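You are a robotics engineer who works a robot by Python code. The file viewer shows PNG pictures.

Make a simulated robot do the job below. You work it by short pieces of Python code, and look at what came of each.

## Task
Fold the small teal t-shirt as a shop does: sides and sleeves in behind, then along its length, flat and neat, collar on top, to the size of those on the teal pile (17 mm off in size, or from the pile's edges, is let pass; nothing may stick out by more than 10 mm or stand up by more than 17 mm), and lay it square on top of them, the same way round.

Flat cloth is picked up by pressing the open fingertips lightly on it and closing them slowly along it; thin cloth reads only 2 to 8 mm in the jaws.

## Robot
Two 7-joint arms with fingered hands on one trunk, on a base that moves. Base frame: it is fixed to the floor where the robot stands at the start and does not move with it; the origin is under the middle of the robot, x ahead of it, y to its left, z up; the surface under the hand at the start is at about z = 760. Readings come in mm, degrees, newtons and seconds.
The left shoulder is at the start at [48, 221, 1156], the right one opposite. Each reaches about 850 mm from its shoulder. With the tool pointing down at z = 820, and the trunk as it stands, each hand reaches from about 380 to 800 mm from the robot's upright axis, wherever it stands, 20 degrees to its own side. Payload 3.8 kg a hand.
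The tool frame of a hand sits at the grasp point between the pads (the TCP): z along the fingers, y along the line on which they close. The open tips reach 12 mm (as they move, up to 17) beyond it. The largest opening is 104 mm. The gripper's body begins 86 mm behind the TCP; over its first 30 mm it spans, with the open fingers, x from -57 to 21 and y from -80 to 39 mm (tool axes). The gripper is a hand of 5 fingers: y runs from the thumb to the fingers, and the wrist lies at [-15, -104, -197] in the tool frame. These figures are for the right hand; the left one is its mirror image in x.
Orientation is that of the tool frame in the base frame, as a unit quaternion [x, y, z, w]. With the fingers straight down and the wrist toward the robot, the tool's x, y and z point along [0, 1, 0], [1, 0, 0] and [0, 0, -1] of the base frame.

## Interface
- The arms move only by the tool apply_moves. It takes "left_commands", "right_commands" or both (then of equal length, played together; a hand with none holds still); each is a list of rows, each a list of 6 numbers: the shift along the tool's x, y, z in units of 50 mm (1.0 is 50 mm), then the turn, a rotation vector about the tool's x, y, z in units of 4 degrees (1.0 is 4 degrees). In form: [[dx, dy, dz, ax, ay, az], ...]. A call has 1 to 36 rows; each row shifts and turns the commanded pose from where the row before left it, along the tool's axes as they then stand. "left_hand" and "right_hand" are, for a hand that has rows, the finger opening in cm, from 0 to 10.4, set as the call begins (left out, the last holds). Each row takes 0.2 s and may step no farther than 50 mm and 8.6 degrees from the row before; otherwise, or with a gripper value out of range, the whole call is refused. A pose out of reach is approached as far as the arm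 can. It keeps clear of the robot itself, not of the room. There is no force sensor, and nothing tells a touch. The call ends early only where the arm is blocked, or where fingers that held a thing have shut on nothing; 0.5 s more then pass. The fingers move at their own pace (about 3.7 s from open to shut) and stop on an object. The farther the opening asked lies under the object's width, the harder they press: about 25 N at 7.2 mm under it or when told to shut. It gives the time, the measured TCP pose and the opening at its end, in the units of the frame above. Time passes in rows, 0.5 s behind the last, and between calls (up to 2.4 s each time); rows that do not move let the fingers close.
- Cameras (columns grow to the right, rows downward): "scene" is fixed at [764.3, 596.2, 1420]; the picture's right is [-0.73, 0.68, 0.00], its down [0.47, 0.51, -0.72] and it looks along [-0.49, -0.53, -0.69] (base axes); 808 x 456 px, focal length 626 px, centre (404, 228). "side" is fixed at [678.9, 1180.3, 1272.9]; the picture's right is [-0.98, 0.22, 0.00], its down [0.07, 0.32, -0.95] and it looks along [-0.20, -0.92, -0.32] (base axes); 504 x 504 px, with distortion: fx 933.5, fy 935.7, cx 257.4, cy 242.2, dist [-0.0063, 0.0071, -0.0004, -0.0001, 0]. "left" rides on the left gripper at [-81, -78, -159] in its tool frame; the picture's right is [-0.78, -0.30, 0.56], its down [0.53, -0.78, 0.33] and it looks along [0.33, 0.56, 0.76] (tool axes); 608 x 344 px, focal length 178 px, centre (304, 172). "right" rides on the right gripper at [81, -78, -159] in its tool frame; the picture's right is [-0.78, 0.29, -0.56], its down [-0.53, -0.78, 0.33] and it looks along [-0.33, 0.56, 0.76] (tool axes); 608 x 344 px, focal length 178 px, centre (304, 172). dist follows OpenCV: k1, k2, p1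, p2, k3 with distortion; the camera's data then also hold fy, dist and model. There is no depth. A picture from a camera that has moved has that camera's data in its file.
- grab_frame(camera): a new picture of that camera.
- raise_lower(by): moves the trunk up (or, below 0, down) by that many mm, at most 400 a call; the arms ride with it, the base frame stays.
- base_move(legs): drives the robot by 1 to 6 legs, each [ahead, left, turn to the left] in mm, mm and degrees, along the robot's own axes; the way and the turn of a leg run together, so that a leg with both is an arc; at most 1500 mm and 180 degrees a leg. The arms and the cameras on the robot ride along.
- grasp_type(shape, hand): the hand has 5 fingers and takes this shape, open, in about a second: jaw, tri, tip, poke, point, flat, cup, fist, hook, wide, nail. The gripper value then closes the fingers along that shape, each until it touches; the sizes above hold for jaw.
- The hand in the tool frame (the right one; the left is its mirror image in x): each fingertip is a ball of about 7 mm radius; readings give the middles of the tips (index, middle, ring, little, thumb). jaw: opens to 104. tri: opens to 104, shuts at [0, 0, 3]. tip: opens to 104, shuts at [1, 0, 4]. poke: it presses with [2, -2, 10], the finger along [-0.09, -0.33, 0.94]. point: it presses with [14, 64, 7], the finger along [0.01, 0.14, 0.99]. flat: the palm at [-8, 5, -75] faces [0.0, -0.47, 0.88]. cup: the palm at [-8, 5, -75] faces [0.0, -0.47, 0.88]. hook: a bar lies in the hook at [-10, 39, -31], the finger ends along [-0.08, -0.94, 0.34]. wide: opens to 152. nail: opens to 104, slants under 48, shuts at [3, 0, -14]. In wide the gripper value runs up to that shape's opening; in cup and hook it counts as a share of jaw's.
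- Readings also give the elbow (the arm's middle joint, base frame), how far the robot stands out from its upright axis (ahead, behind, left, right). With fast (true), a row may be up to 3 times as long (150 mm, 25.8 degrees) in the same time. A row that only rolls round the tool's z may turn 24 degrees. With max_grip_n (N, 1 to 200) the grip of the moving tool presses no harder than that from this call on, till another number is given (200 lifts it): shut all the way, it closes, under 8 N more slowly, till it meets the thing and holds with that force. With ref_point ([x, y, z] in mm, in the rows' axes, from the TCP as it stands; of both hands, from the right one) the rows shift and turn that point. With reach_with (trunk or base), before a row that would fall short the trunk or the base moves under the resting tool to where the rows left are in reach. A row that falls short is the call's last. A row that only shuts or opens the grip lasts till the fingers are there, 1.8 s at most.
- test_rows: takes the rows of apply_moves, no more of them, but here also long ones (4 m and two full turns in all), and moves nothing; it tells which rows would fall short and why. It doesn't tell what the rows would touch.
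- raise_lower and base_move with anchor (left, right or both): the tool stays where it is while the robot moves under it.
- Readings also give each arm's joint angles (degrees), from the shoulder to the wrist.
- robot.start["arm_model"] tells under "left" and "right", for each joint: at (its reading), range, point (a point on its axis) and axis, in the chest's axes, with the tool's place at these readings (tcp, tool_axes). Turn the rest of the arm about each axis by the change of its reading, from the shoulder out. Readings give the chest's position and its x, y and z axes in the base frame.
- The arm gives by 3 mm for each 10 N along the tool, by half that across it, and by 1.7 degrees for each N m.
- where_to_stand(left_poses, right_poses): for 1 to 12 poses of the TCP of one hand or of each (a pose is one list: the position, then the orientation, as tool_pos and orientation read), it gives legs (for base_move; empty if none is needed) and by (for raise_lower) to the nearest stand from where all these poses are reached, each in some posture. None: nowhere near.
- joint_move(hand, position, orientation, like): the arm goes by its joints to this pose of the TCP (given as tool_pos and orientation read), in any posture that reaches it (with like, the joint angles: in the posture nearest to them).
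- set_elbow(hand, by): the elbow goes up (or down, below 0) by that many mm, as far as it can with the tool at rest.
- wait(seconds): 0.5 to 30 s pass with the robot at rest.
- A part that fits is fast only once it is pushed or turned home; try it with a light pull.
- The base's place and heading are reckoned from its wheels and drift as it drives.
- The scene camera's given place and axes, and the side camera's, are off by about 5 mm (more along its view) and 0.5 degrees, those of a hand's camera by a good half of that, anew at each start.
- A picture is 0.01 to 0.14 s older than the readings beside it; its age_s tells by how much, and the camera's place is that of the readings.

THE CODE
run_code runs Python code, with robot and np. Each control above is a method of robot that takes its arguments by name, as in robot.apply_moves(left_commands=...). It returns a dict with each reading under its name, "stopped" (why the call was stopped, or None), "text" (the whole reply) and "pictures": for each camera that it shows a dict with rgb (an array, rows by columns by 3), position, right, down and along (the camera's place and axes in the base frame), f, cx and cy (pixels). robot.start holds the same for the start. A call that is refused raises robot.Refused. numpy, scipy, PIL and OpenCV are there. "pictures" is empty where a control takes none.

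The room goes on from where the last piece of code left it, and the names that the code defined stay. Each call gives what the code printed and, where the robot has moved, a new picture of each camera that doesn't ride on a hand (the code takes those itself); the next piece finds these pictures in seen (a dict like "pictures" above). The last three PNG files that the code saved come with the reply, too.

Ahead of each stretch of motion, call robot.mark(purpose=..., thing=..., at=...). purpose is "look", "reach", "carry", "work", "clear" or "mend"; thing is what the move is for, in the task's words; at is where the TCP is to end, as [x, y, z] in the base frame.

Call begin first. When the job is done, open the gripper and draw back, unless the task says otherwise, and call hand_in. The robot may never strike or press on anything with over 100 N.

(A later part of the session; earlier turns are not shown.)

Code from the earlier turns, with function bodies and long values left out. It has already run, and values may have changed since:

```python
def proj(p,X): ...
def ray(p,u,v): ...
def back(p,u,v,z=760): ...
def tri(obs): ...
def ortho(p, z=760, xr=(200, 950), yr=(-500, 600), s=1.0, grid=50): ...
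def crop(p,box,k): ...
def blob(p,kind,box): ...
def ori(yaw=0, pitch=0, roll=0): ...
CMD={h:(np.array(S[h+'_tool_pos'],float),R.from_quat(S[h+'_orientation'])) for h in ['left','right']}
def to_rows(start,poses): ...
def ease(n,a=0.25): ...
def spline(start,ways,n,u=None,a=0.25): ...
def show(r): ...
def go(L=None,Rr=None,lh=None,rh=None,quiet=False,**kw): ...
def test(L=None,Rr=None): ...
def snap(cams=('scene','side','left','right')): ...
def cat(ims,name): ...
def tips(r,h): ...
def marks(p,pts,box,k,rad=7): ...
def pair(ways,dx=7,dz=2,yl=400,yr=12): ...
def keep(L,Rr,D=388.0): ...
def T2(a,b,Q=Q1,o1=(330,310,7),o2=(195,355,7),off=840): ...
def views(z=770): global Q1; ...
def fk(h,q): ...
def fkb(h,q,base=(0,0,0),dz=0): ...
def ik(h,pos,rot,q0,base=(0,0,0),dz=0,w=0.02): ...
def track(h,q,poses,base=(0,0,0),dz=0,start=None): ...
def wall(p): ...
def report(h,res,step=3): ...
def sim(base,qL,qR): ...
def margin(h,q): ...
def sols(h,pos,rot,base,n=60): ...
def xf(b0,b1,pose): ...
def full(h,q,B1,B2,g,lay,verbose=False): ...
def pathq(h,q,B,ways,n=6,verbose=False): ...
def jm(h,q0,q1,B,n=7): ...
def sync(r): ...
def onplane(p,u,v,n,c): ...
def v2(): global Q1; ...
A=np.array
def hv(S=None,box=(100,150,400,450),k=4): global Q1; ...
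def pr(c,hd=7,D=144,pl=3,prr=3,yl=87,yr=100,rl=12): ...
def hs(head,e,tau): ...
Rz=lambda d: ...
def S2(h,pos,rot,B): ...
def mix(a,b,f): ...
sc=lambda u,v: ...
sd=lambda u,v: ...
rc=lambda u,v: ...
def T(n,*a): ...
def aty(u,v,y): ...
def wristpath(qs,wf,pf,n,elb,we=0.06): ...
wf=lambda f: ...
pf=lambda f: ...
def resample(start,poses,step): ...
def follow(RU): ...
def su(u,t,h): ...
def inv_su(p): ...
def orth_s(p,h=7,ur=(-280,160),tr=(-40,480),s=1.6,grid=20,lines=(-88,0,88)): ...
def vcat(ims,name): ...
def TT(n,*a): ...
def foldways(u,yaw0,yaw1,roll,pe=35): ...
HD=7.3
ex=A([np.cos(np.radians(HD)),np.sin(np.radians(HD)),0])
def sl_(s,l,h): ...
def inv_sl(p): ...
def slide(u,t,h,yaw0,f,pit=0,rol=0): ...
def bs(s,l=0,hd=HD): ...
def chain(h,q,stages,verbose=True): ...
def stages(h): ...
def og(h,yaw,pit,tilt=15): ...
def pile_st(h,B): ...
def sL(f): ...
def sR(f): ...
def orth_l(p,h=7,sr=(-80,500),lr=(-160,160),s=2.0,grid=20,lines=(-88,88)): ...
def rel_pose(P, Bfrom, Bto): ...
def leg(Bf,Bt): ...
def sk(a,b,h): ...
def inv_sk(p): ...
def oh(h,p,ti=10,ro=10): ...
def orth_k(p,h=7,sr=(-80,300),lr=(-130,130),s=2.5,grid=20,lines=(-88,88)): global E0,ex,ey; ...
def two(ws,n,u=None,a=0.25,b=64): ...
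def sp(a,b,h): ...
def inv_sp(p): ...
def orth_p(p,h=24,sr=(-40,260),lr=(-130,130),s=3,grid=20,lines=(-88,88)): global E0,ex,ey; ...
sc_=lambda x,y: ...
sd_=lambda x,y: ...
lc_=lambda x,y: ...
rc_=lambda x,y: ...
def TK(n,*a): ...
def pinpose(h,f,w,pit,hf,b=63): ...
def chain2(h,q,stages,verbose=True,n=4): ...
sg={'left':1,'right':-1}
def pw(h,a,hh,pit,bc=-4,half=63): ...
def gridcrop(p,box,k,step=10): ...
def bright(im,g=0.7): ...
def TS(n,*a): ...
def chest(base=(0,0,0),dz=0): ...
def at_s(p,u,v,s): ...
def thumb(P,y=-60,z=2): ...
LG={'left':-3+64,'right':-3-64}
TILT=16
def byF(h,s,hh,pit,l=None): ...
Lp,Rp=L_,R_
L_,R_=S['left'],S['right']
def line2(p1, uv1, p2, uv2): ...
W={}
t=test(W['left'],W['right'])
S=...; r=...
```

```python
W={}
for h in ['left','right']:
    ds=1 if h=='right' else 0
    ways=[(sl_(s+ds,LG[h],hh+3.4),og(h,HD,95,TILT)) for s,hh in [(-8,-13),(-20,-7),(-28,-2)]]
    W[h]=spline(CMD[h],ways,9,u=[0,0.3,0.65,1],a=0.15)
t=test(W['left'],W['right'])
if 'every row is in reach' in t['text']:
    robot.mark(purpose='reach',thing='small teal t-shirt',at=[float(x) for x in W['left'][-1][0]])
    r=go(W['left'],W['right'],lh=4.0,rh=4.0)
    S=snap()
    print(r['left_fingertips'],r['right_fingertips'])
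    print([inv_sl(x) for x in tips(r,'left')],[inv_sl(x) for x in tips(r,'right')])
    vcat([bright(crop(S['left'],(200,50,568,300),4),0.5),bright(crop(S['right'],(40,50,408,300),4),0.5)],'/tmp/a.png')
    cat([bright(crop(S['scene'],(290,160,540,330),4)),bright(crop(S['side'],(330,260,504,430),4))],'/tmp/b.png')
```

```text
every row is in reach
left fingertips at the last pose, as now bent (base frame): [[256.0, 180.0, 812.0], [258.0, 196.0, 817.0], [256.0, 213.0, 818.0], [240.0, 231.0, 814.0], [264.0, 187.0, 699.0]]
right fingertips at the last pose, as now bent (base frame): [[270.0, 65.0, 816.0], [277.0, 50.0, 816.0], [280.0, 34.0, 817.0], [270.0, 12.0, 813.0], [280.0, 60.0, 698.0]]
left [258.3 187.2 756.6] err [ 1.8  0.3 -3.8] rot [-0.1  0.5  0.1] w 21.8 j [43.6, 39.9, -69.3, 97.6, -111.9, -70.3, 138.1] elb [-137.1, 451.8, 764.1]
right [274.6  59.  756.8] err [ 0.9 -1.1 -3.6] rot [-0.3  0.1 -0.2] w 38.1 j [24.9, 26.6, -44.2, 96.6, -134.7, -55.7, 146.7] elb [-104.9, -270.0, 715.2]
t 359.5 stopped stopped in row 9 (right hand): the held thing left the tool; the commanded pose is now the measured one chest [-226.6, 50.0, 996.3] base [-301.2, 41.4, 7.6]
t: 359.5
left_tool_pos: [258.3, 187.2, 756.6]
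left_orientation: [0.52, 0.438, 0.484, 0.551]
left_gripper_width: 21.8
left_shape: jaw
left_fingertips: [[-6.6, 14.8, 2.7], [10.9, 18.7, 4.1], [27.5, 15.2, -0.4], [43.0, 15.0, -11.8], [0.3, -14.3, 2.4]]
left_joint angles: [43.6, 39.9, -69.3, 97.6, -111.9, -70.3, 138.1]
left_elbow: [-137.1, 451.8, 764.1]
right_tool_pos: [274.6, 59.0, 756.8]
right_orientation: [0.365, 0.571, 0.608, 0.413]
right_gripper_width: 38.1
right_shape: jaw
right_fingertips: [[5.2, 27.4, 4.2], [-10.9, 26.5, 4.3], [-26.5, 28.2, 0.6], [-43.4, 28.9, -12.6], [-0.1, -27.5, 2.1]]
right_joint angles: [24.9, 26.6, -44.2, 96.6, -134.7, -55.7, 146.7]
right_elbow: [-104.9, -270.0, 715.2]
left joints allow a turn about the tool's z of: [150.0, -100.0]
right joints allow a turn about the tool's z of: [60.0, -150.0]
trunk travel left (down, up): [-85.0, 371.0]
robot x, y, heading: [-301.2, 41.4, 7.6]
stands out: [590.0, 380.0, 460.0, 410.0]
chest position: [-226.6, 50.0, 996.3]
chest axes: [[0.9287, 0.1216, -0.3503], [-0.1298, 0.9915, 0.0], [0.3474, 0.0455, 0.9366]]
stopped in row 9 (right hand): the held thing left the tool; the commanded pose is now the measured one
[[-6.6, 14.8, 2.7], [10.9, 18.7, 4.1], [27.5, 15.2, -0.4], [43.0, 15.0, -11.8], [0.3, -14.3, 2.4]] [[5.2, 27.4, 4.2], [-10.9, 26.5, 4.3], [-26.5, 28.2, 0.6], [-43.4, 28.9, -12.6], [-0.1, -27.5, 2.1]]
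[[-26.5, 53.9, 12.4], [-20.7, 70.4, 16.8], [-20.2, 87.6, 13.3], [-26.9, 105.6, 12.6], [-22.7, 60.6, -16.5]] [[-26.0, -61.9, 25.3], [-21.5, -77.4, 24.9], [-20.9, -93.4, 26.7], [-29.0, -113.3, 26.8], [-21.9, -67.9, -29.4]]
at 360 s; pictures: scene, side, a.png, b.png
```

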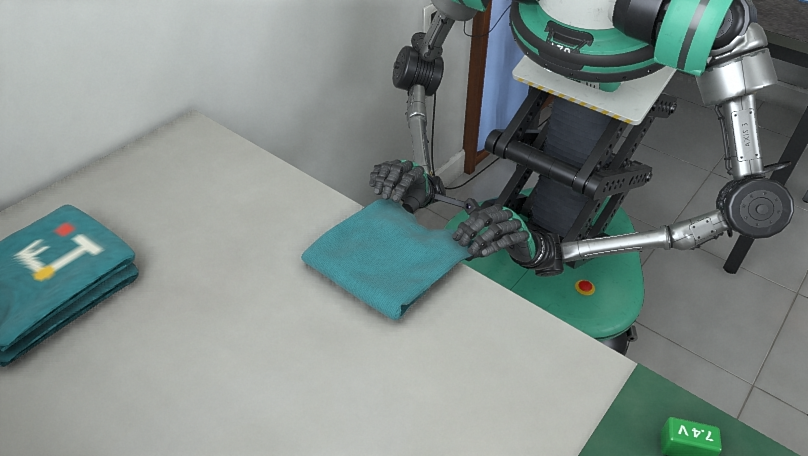

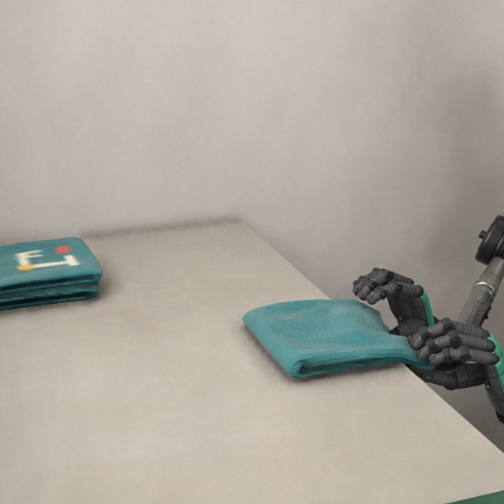

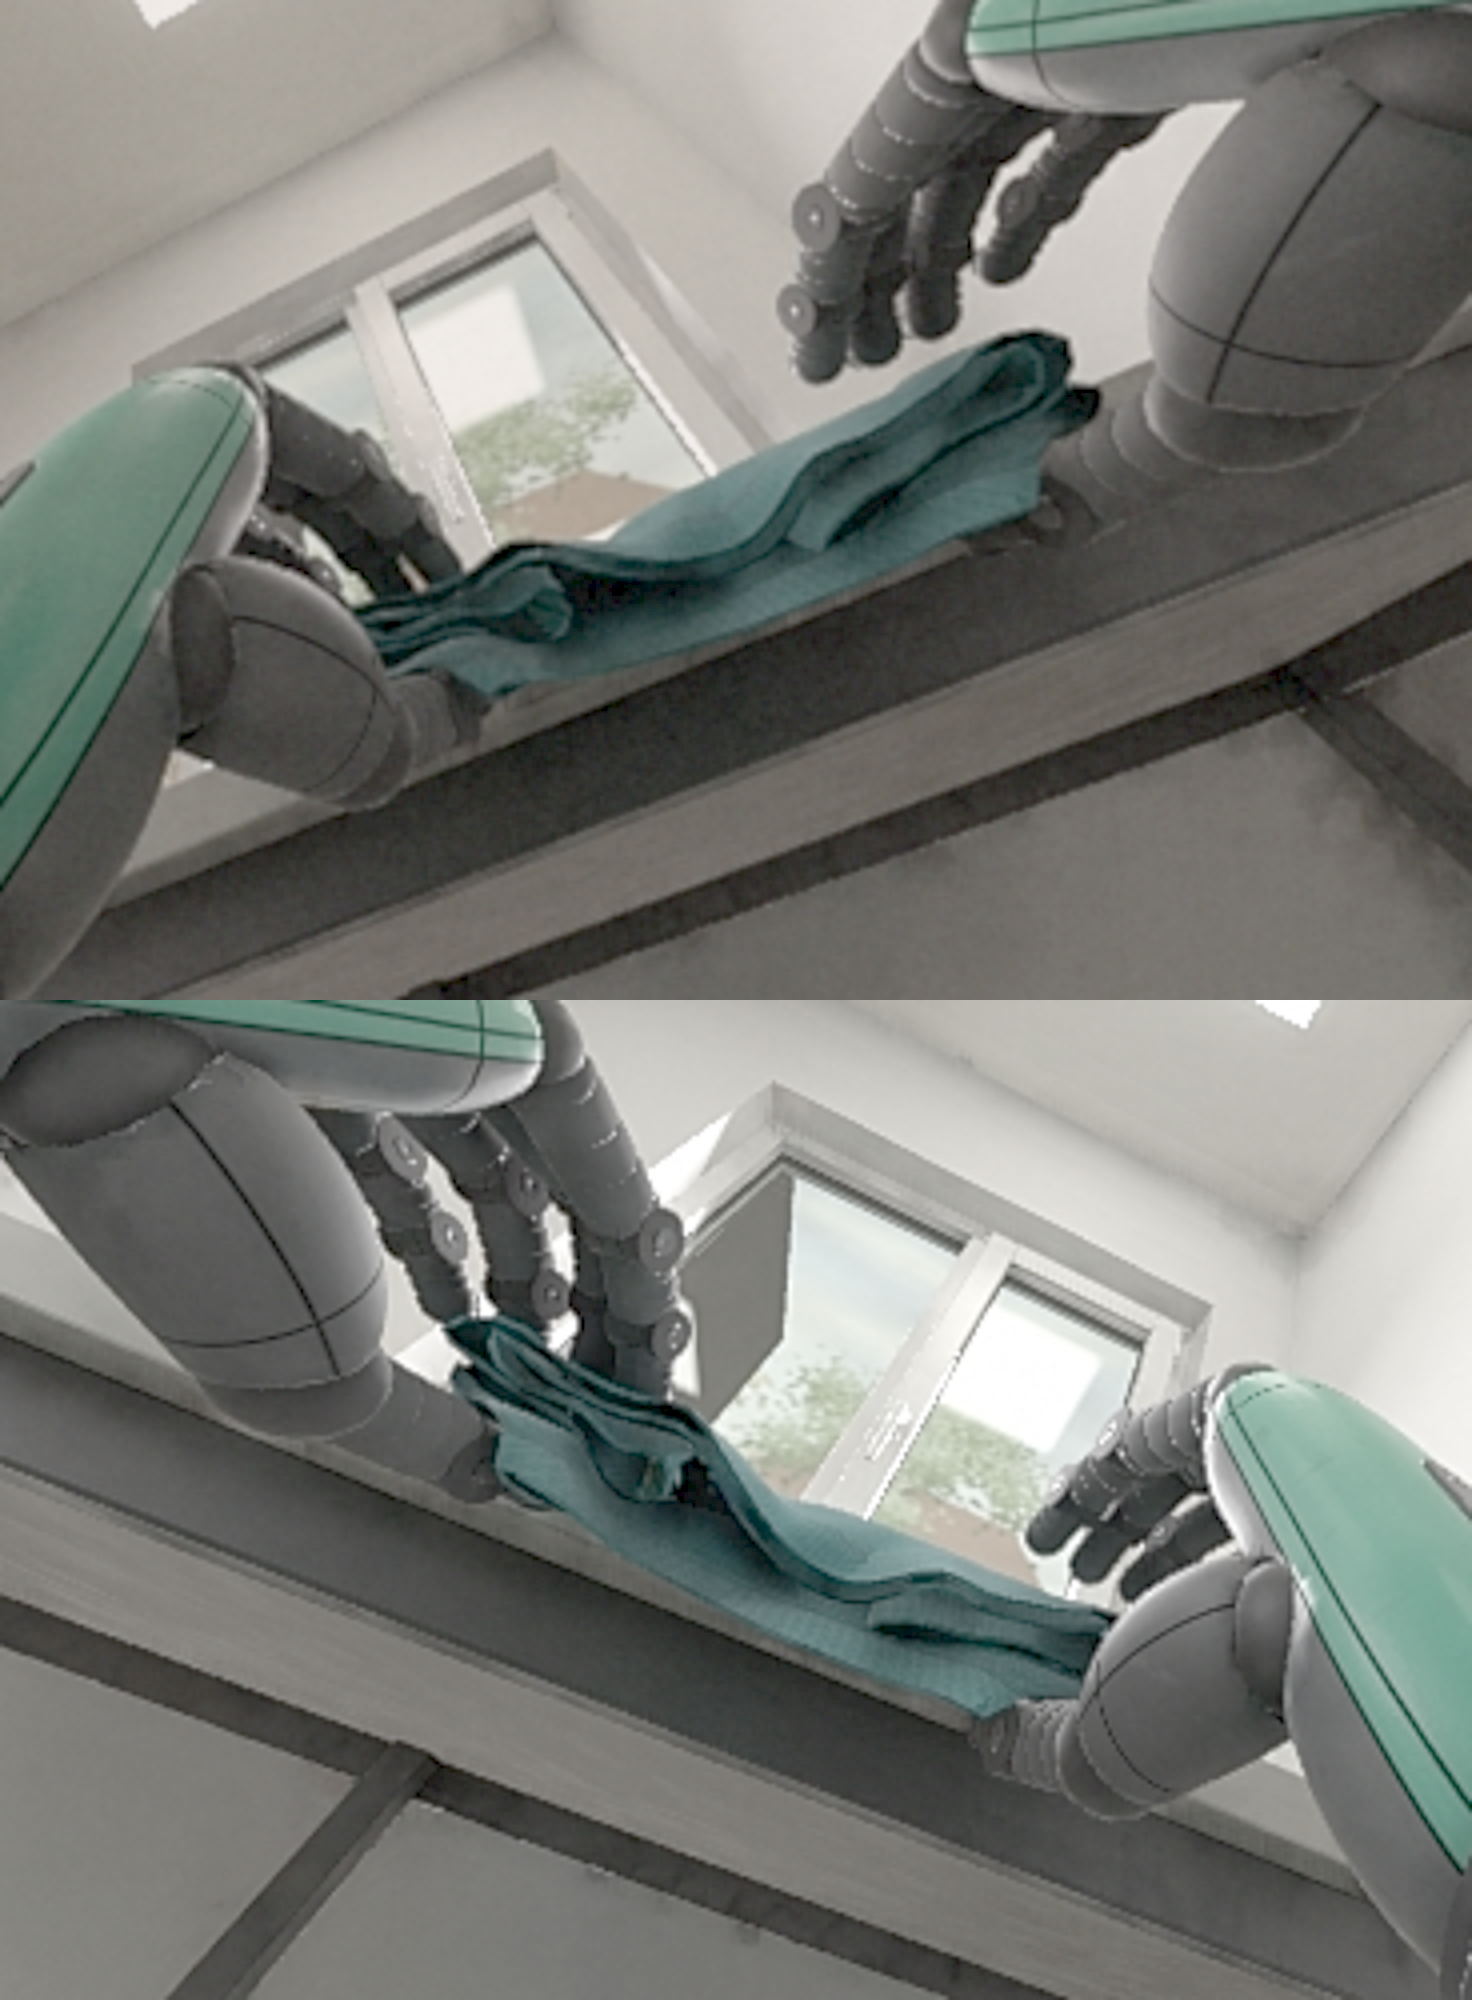

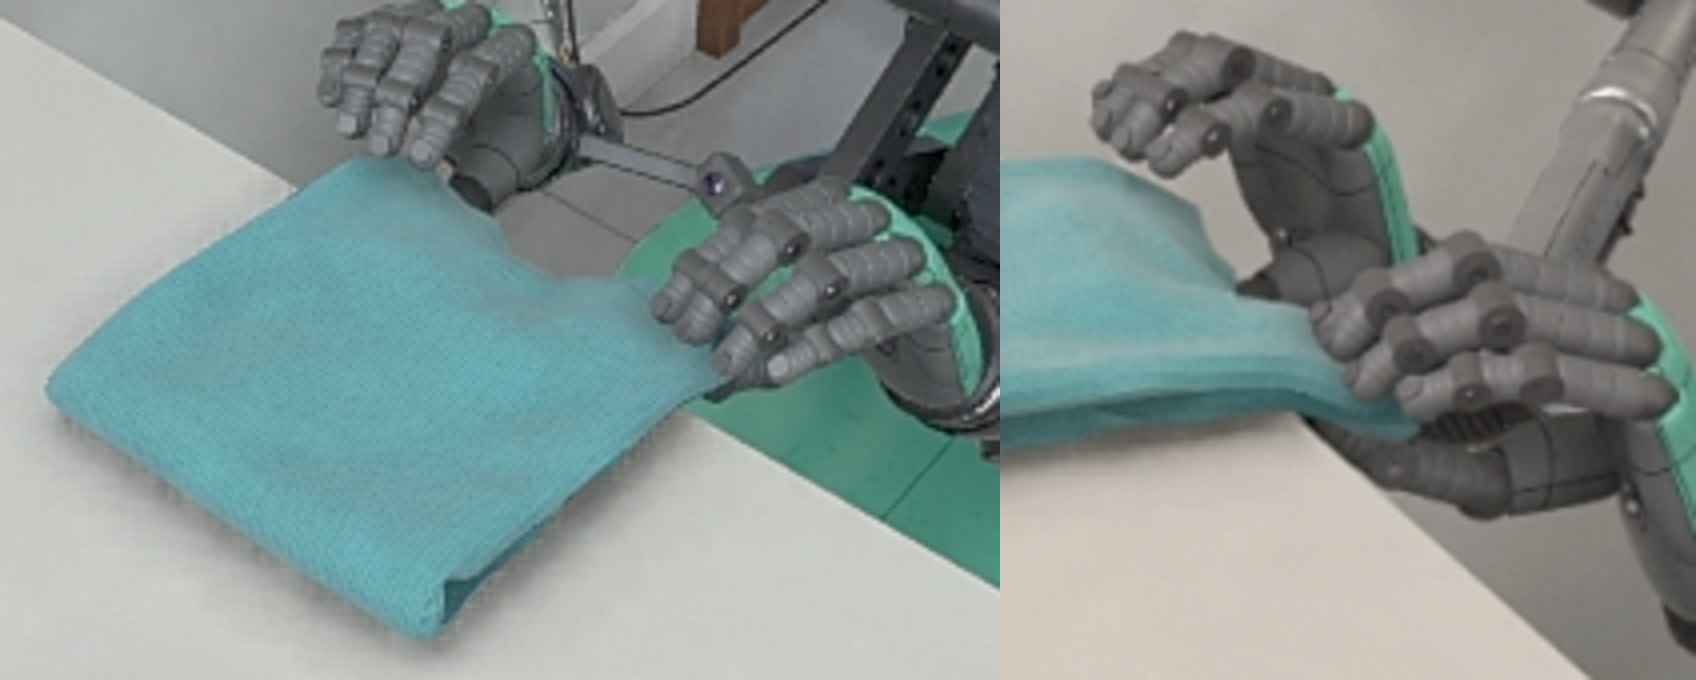

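```python
sync(r)
L_,R_=S['left'],S['right']
vcat([bright(gridcrop(L_,(275,160,395,240),9),0.45),bright(gridcrop(R_,(135,110,255,200),9),0.45)],'/tmp/a.png')
vcat([bright(gridcrop(L_,(375,115,495,200),9),0.45),bright(gridcrop(R_,(235,165,355,250),9),0.45)],'/tmp/b.png')
```

```text
at 360 s; pictures: a.png, b.png
```

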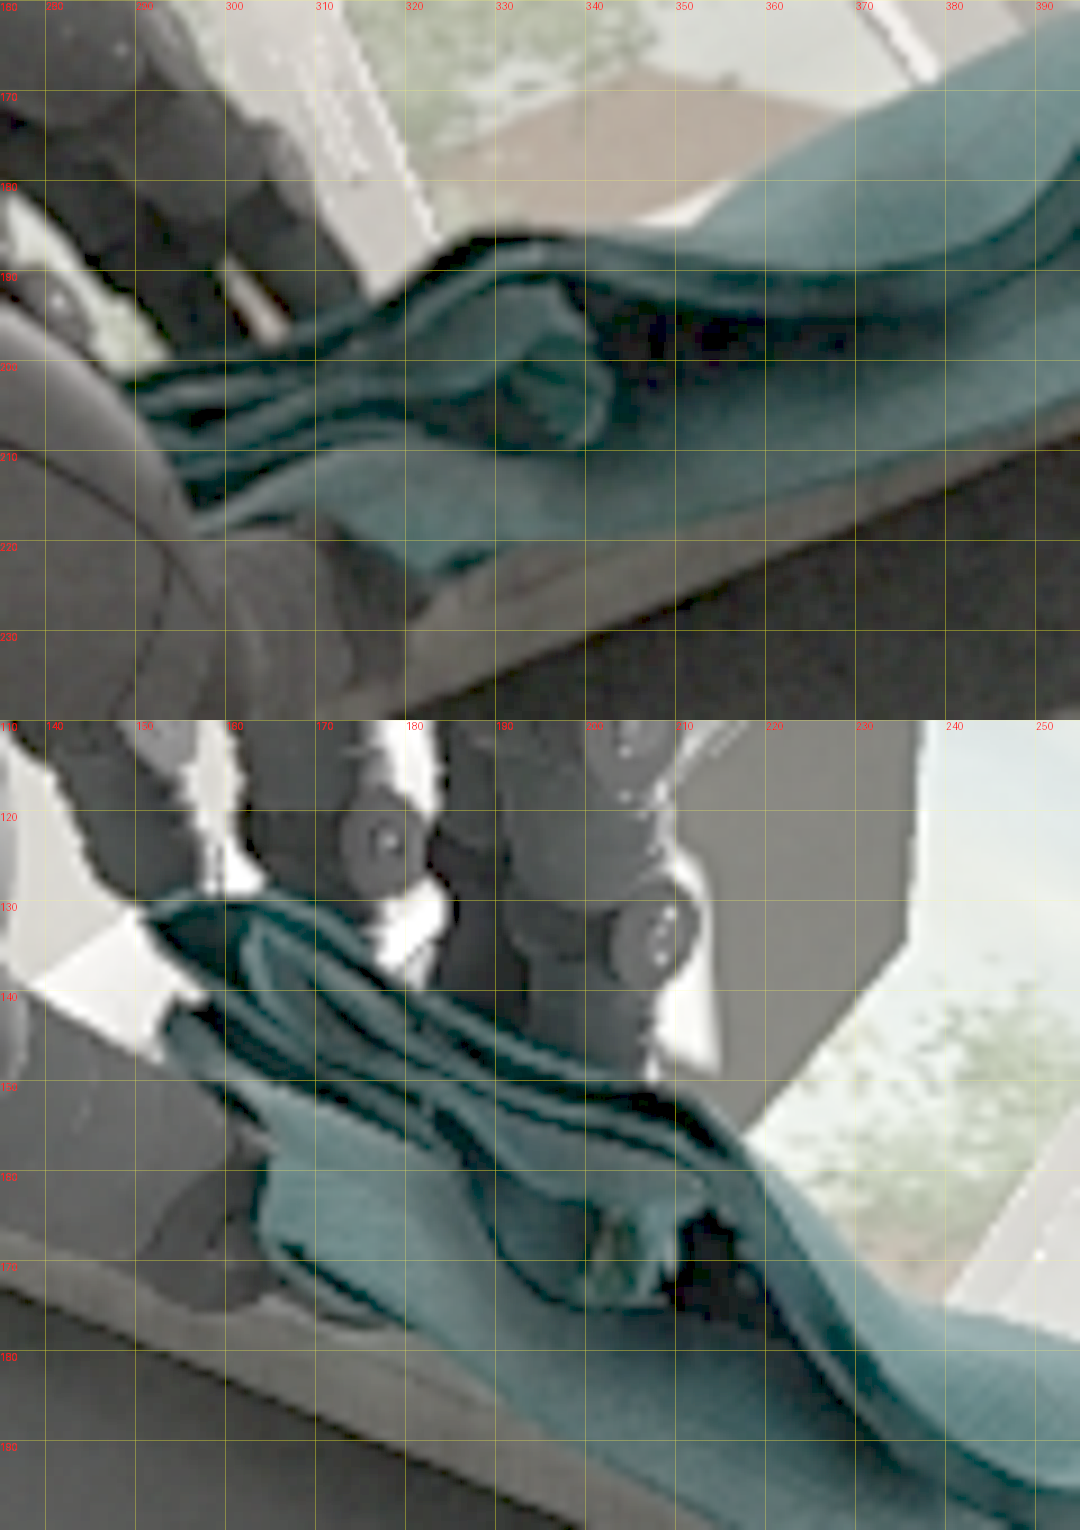

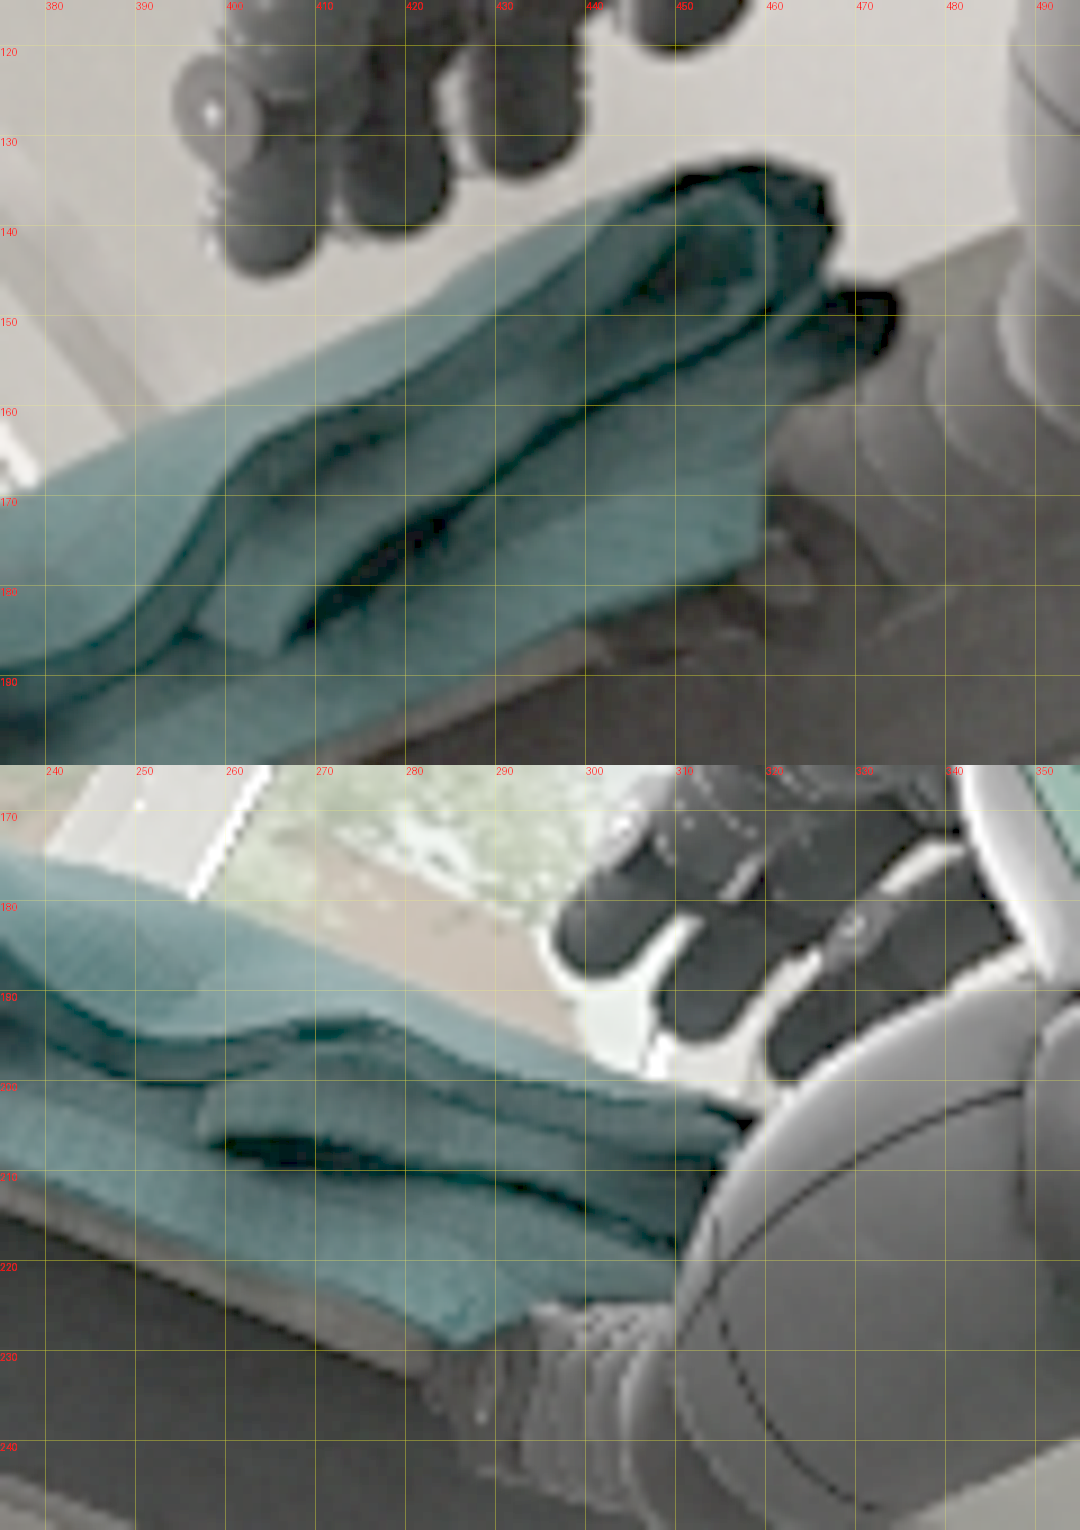

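```python
TS('tipL',(L_,323,224),(R_,163.5,167))
TS('tipR',(L_,459,177.5),(R_,286,230))
TS('hemL peak',(L_,328,186.5),(R_,210,151.5))
TS('hemL flap',(L_,336,191.5),(R_,213,162))
TS('hemR flap',(L_,405,188),(R_,257,207))
TS('hemR peak',(L_,404,164),(R_,270,193))
print('hemL corner',inv_sl(tri([(R_,151,131.5),(S['side'],436,365)])[0]))
print([inv_sl(back(S['scene'],u,v,759+12)) for u,v in [(301.5,256),(330,279),(360,298),(395,319)]])
p=S['scene']; print(inv_sl(back(p,381,199,759+2)),inv_sl(back(p,400,203,759-3)))
```

```text
tipL [-59.2, 46.8, -40.7] [[-0.8, -2.4], [-1.8, 2.2]]
tipR [-58.5, -54.8, -48.0] [[-1.7, -2.8], [-1.3, 2.6]]
hemL peak [-54.2, 31.4, -8.6] [[-0.7, -1.8], [-1.1, 1.7]]
hemL flap [-46.3, 26.7, -12.4] [[-0.7, -1.8], [-1.1, 1.7]]
hemR flap [-43.3, -26.3, -33.8] [[-1.2, -2.3], [-1.2, 2.1]]
hemR peak [-59.1, -31.5, -23.0] [[-0.4, -0.7], [-0.4, 0.7]]
hemL corner [-40.4, 89.7, -2.7]
[[143.9, -104.4, 12.0], [149.4, -42.2, 12.0], [148.1, 12.6, 12.0], [145.2, 71.6, 12.0]]
[-30.2, -105.7, 2.0] [-46.4, -79.8, -3.0]
at 360 s; pictures: none, as the robot has not moved
```

```python
W={}
for h in ['left','right']:
    a=spline(CMD[h],[(sl_(-23.5,LG[h]+(0 if h=='left' else -1),0),og(h,HD,95,TILT))],4)
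    W[h]=a+[a[-1]]*4
robot.mark(purpose='reach',thing='small teal t-shirt',at=[float(x) for x in W['left'][-1][0]])
r=go(W['left'],W['right'],lh=0,rh=0)
if r['stopped']: sync(r)
S=snap()
print(r['left_fingertips'],r['right_fingertips'])
print([inv_sl(x) for x in tips(r,'left')],[inv_sl(x) for x in tips(r,'right')])
vcat([bright(crop(S['left'],(200,50,568,300),4),0.5),bright(crop(S['right'],(40,50,408,300),4),0.5)],'/tmp/a.png')
cat([bright(crop(S['scene'],(290,160,540,330),4)),bright(crop(S['side'],(330,260,504,430),4))],'/tmp/b.png')
```

```text
left [259.8 187.7 759.6] err [-1.1  0.2  0.6] rot [ 0.3  0.  -0.1] w 3.1 j [44.0, 39.9, -69.2, 97.3, -112.2, -70.2, 138.2] elb [-135.1, 452.9, 765.0]
right [276.5  59.5 759.9] err [-0.8 -0.1  0.9] rot [-0.2 -0.1 -0.1] w 0.0 j [25.3, 26.5, -44.1, 96.5, -134.5, -55.4, 146.7] elb [-103.0, -270.0, 715.1]
t 362.1 stopped None chest [-227.3, 49.9, 996.4] base [-301.2, 41.4, 7.6]
[[-1.0, 10.8, 5.4], [11.6, 10.1, 3.8], [28.0, 3.2, 0.6], [43.4, 5.1, -13.0], [-0.2, -6.5, 0.8]] [[4.6, 5.5, 5.3], [-12.1, 6.5, 4.8], [-27.6, 1.7, 1.2], [-43.3, 1.8, -11.7], [0.3, -12.2, 4.6]]
[[-20.7, 58.8, 11.8], [-18.7, 71.4, 11.3], [-16.6, 88.0, 4.7], [-25.5, 106.6, 5.9], [-23.3, 60.9, -5.8]] [[-21.0, -62.1, 6.7], [-17.0, -78.3, 8.1], [-15.8, -94.2, 3.5], [-23.9, -112.8, 2.9], [-18.9, -66.4, -10.9]]
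at 363 s; pictures: scene, side, a.png, b.png
```

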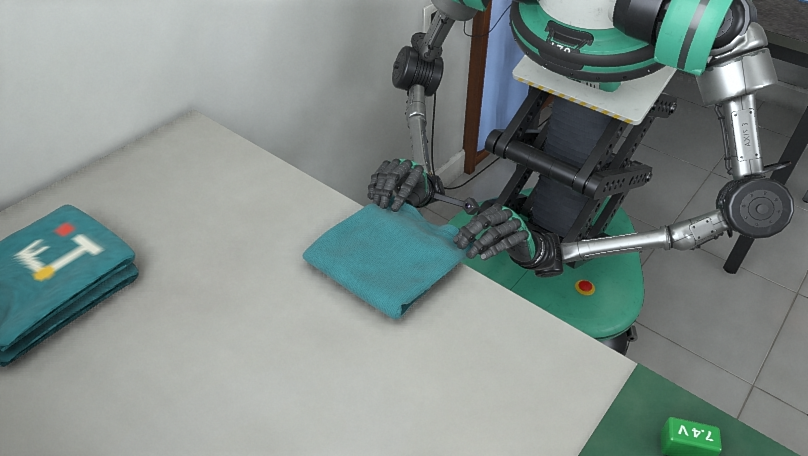

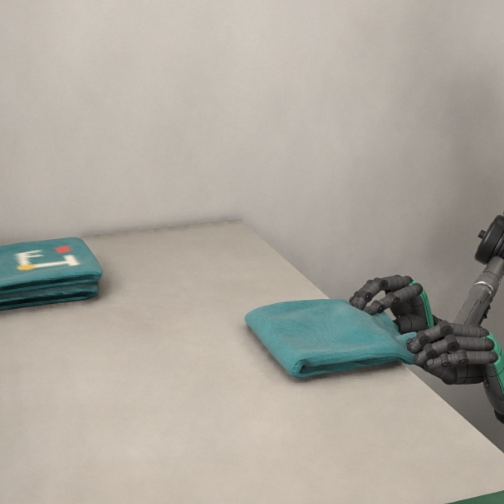

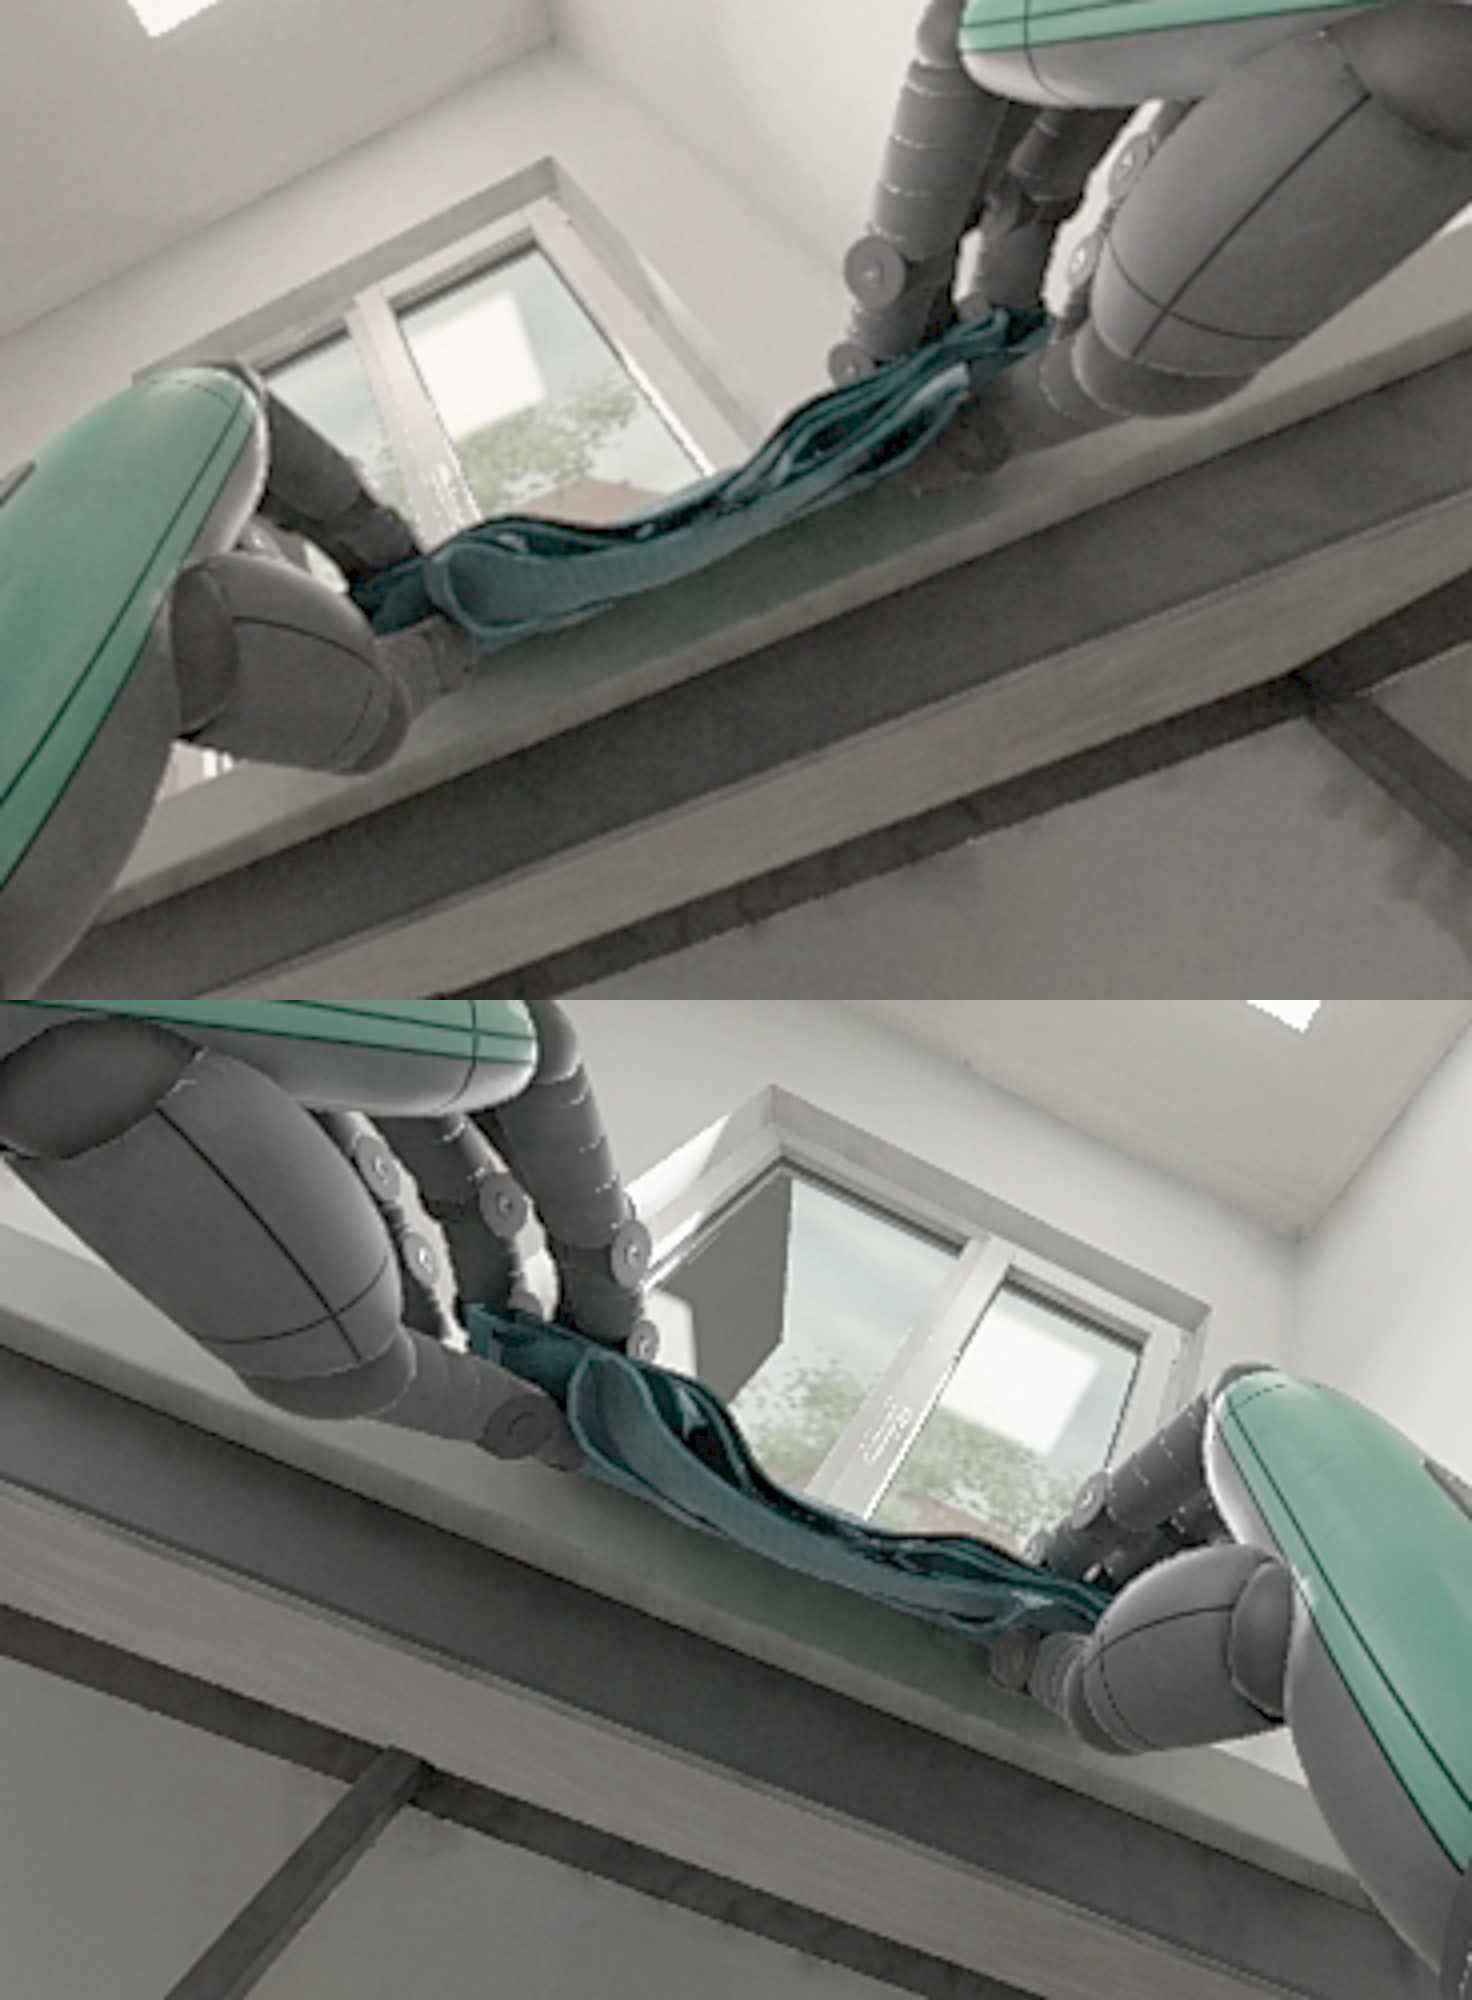

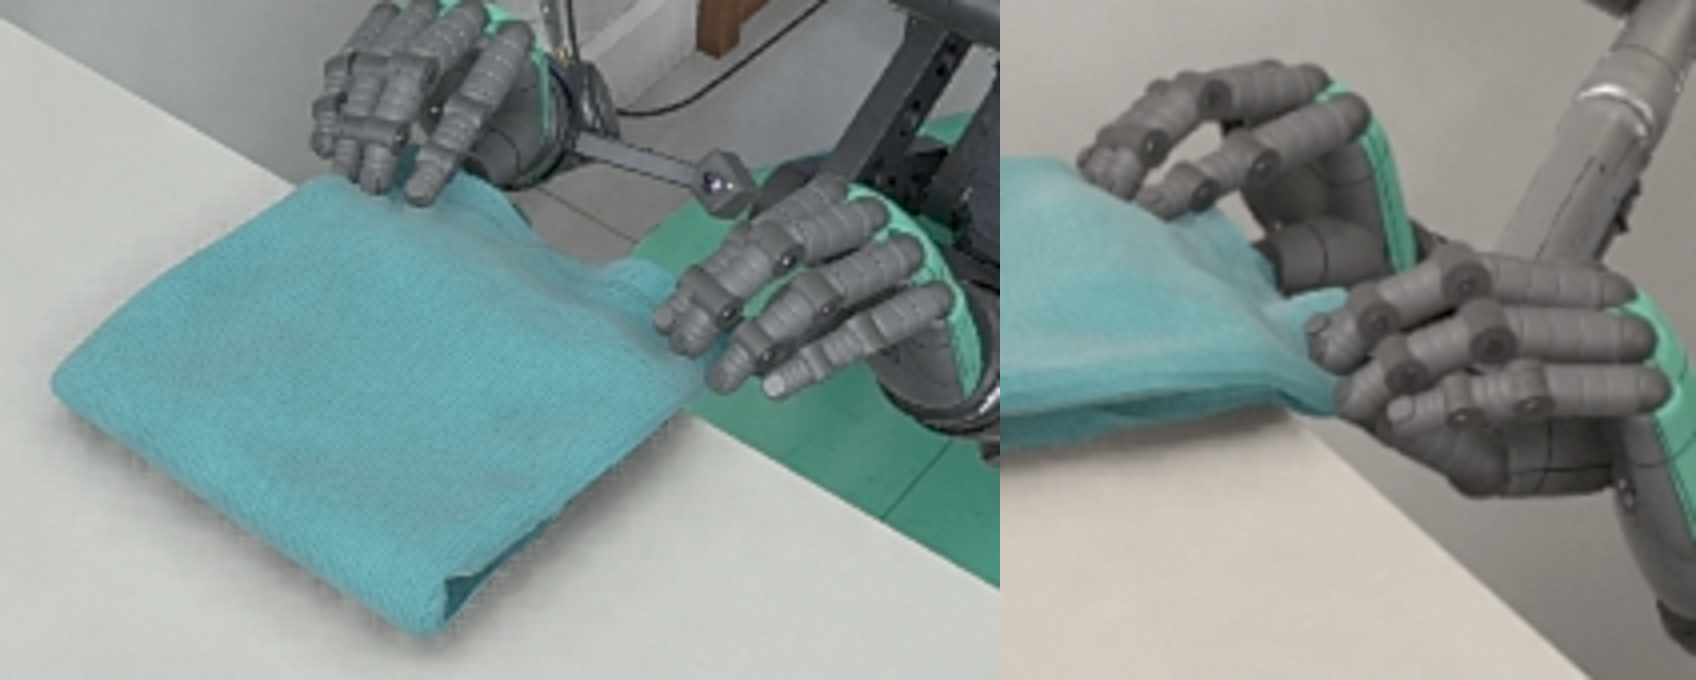

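```python
Bn=tuple(r['robot x, y, heading'])
def at_rob(p,u,v,l):
    d=Rz(-Bn[2]).apply(ray(p,u,v)); c=Rz(-Bn[2]).apply(A(p['position'])-A([Bn[0],Bn[1],0])); return (c+d*(l-c[1])/d[1]).round()
for uv in [(540,64),(550,72),(570,79),(590,82)]: print(uv,at_rob(S['scene'],*uv,-8),at_rob(S['scene'],*uv,40))
def pw(h,a,hh,pit,bc=3,half=64.5): return (sp(a,bc+sg[h]*half,hh),og(h,8,pit,TILT))
for B2 in [(70,-10,0),(70,20,0),(70,20,-6),(70,-20,5)]:
  for dz in [-150]:
    print(B2,dz)
    for h,q in [('left',A([110,30,-80,100,60,-60,60.])),('right',A([60,-12,0,110,10,-80,10.]))]:
        st=[('mid',B2,dz,[pw(h,10,240,20)]),('w2',B2,dz,[pw(h,100,170,5)]),('end-10',B2,dz,[pw(h,150,90,-10)]),('end-25',B2,dz,[pw(h,162,70,-25)]),('end-40',B2,dz,[pw(h,165,62,-40)])]
        chain2(h,q,st)
```

```text
(540, 64) [264.  -8. 899.] [363.  40. 959.]
(550, 72) [220.  -8. 865.] [324.  40. 929.]
(570, 79) [127.  -8. 809.] [243.  40. 879.]
(590, 82) [ 23.  -8. 755.] [150.  40. 831.]
(70, -10, 0) -150
  mid      [125  15 -77 105  49 -94  96] m 21 e 0.0 wall 657 elb [ 457  258 1062] wr [ 462  -62 1138]
  w2       [117  13 -78  84  56 -82  83] m 23 e 0.0 wall 647 elb [ 467  249 1022] wr [ 592  -44 1105]
  end-10   [110   5 -77  58  65 -76  68] m 27 e 0.0 wall 605 elb [472 208 990] wr [ 691  -30 1050]
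  end-25   [114 -16 -70  11  75 -78  43] m 6 e 2.2 wall 503 elb [ 449  104 1010] wr [ 753  -20 1041]
  end-40   [112 -14 -66  11  78 -82  44] m 6 e 32.8 wall 505 elb [ 454  115 1004] wr [ 764    5 1027]
  mid      [  70   12   11  119   35 -113    9] m 2 e 0.0 wall 108 elb [ 413 -295  821] wr [ 499 -326 1138]
  w2       [  75   12    3   92   30 -106    7] m 3 e 0.0 wall 109 elb [ 429 -289  844] wr [ 629 -308 1105]
  end-10   [  83   10   -3   64   26 -101    4] m 9 e 0.0 wall 114 elb [ 447 -278  878] wr [ 728 -294 1050]
  end-25   [105   7  -7  21  23 -95  -1] m 14 e 0.0 wall 123 elb [ 470 -259  984] wr [ 793 -285 1041]
  end-40   [109   5 -12  11  24 -95   2] m 8 e 33.3 wall 143 elb [ 470 -251 1007] wr [ 797 -275 1034]
(70, 20, 0) -150
  mid      [125   9 -78 100  48 -94  97] m 21 e 0.0 wall 657 elb [ 460  259 1066] wr [ 462  -62 1138]
  w2       [117   7 -78  79  55 -82  83] m 23 e 0.0 wall 648 elb [ 469  251 1024] wr [ 592  -44 1105]
  end-10   [111  -1 -76  51  64 -76  67] m 21 e 0.0 wall 604 elb [469 207 992] wr [ 691  -30 1050]
  end-25   [114 -19 -69  11  73 -76  46] m 3 e 9.4 wall 519 elb [ 444  122 1009] wr [ 742  -15 1038]
  end-40   [112 -17 -64  11  75 -80  47] m 4 e 39.3 wall 524 elb [ 450  134 1003] wr [ 755   11 1025]
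  mid      [  70   15   15  117   38 -113    7] m 2 e 0.0 wall 123 elb [ 410 -281  824] wr [ 499 -326 1138]
  w2       [  76   14    5   90   32 -106    4] m 3 e 0.0 wall 123 elb [ 427 -274  847] wr [ 629 -308 1105]
  end-10   [  84   13   -2   62   28 -100    1] m 9 e 0.0 wall 129 elb [ 446 -262  882] wr [ 728 -294 1050]
  end-25   [110   9  -8  12  23 -91  -5] m 9 e 0.6 wall 139 elb [ 468 -240 1009] wr [ 792 -285 1041]
  end-40   [109   8 -13  11  25 -95  -1] m 8 e 35.0 wall 159 elb [ 469 -234 1008] wr [ 795 -272 1034]
(70, 20, -6) -150
  mid      [125  17 -78 106  49 -97  99] m 17 e 0.0 wall 653 elb [ 482  258 1063] wr [ 462  -62 1138]
  w2       [117  17 -78  86  55 -84  86] m 20 e 0.0 wall 653 elb [ 491  258 1021] wr [ 592  -44 1105]
  end-10   [110  11 -77  63  64 -78  73] m 31 e 0.0 wall 621 elb [494 227 987] wr [ 691  -30 1050]
  end-25   [111  -2 -72  32  74 -82  55] m 20 e 0.0 wall 556 elb [486 161 994] wr [ 756  -21 1041]
  end-40   [112 -10 -66  11  78 -84  46] m 8 e 23.6 wall 513 elb [ 473  123 1004] wr [ 778    2 1028]
  mid      [  73    3   12  112   30 -113    1] m 2 e 0.0 wall 150 elb [ 401 -255  831] wr [ 499 -326 1138]
  w2       [  79    3    5   84   24 -105   -1] m 3 e 0.0 wall 149 elb [ 417 -254  859] wr [ 629 -308 1105]
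  end-10   [ 89   2   1  52  20 -97  -3] m 11 e 0.0 wall 149 elb [ 435 -251  906] wr [ 728 -294 1050]
  end-25   [110   1  -4  11  19 -87  -4] m 8 e 14.0 wall 150 elb [ 445 -244 1010] wr [ 771 -282 1040]
  end-40   [109   1  -9  11  21 -91   0] m 8 e 48.6 wall 157 elb [ 446 -238 1007] wr [ 772 -271 1034]
(70, -20, 5) -150
  mid      [125  10 -77 102  49 -91  95] m 24 e 0.0 wall 658 elb [ 437  258 1064] wr [ 462  -62 1138]
  w2       [117   6 -78  79  57 -79  80] m 26 e 0.0 wall 640 elb [ 448  241 1024] wr [ 592  -44 1105]
  end-10   [111  -4 -76  49  66 -74  63] m 19 e 0.0 wall 587 elb [451 188 993] wr [ 691  -30 1050]
  end-25   [114 -21 -72  11  77 -75  43] m 2 e 13.1 wall 505 elb [ 431  105 1009] wr [ 736  -14 1037]
  end-40   [112 -19 -67  11  79 -79  44] m 2 e 43.9 wall 509 elb [ 435  117 1003] wr [ 746   10 1025]
  mid      [  67   20   14  122   41 -113   14] m 2 e 0.0 wall 86 elb [ 422 -317  818] wr [ 499 -326 1138]
  w2       [  72   20    4   97   35 -107   11] m 3 e 0.0 wall 86 elb [ 438 -308  836] wr [ 629 -308 1105]
  end-10   [  79   18   -3   71   31 -102    7] m 8 e 0.0 wall 94 elb [ 457 -293  863] wr [ 728 -294 1050]
  end-25   [  94   14   -9   41   28 -103    4] m 11 e 0.0 wall 108 elb [ 483 -273  933] wr [ 793 -285 1041]
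  end-40   [109  11 -14  11  27 -98   2] m 8 e 21.8 wall 129 elb [ 489 -251 1007] wr [ 816 -276 1033]
at 363 s; pictures: none, as the robot has not moved
```

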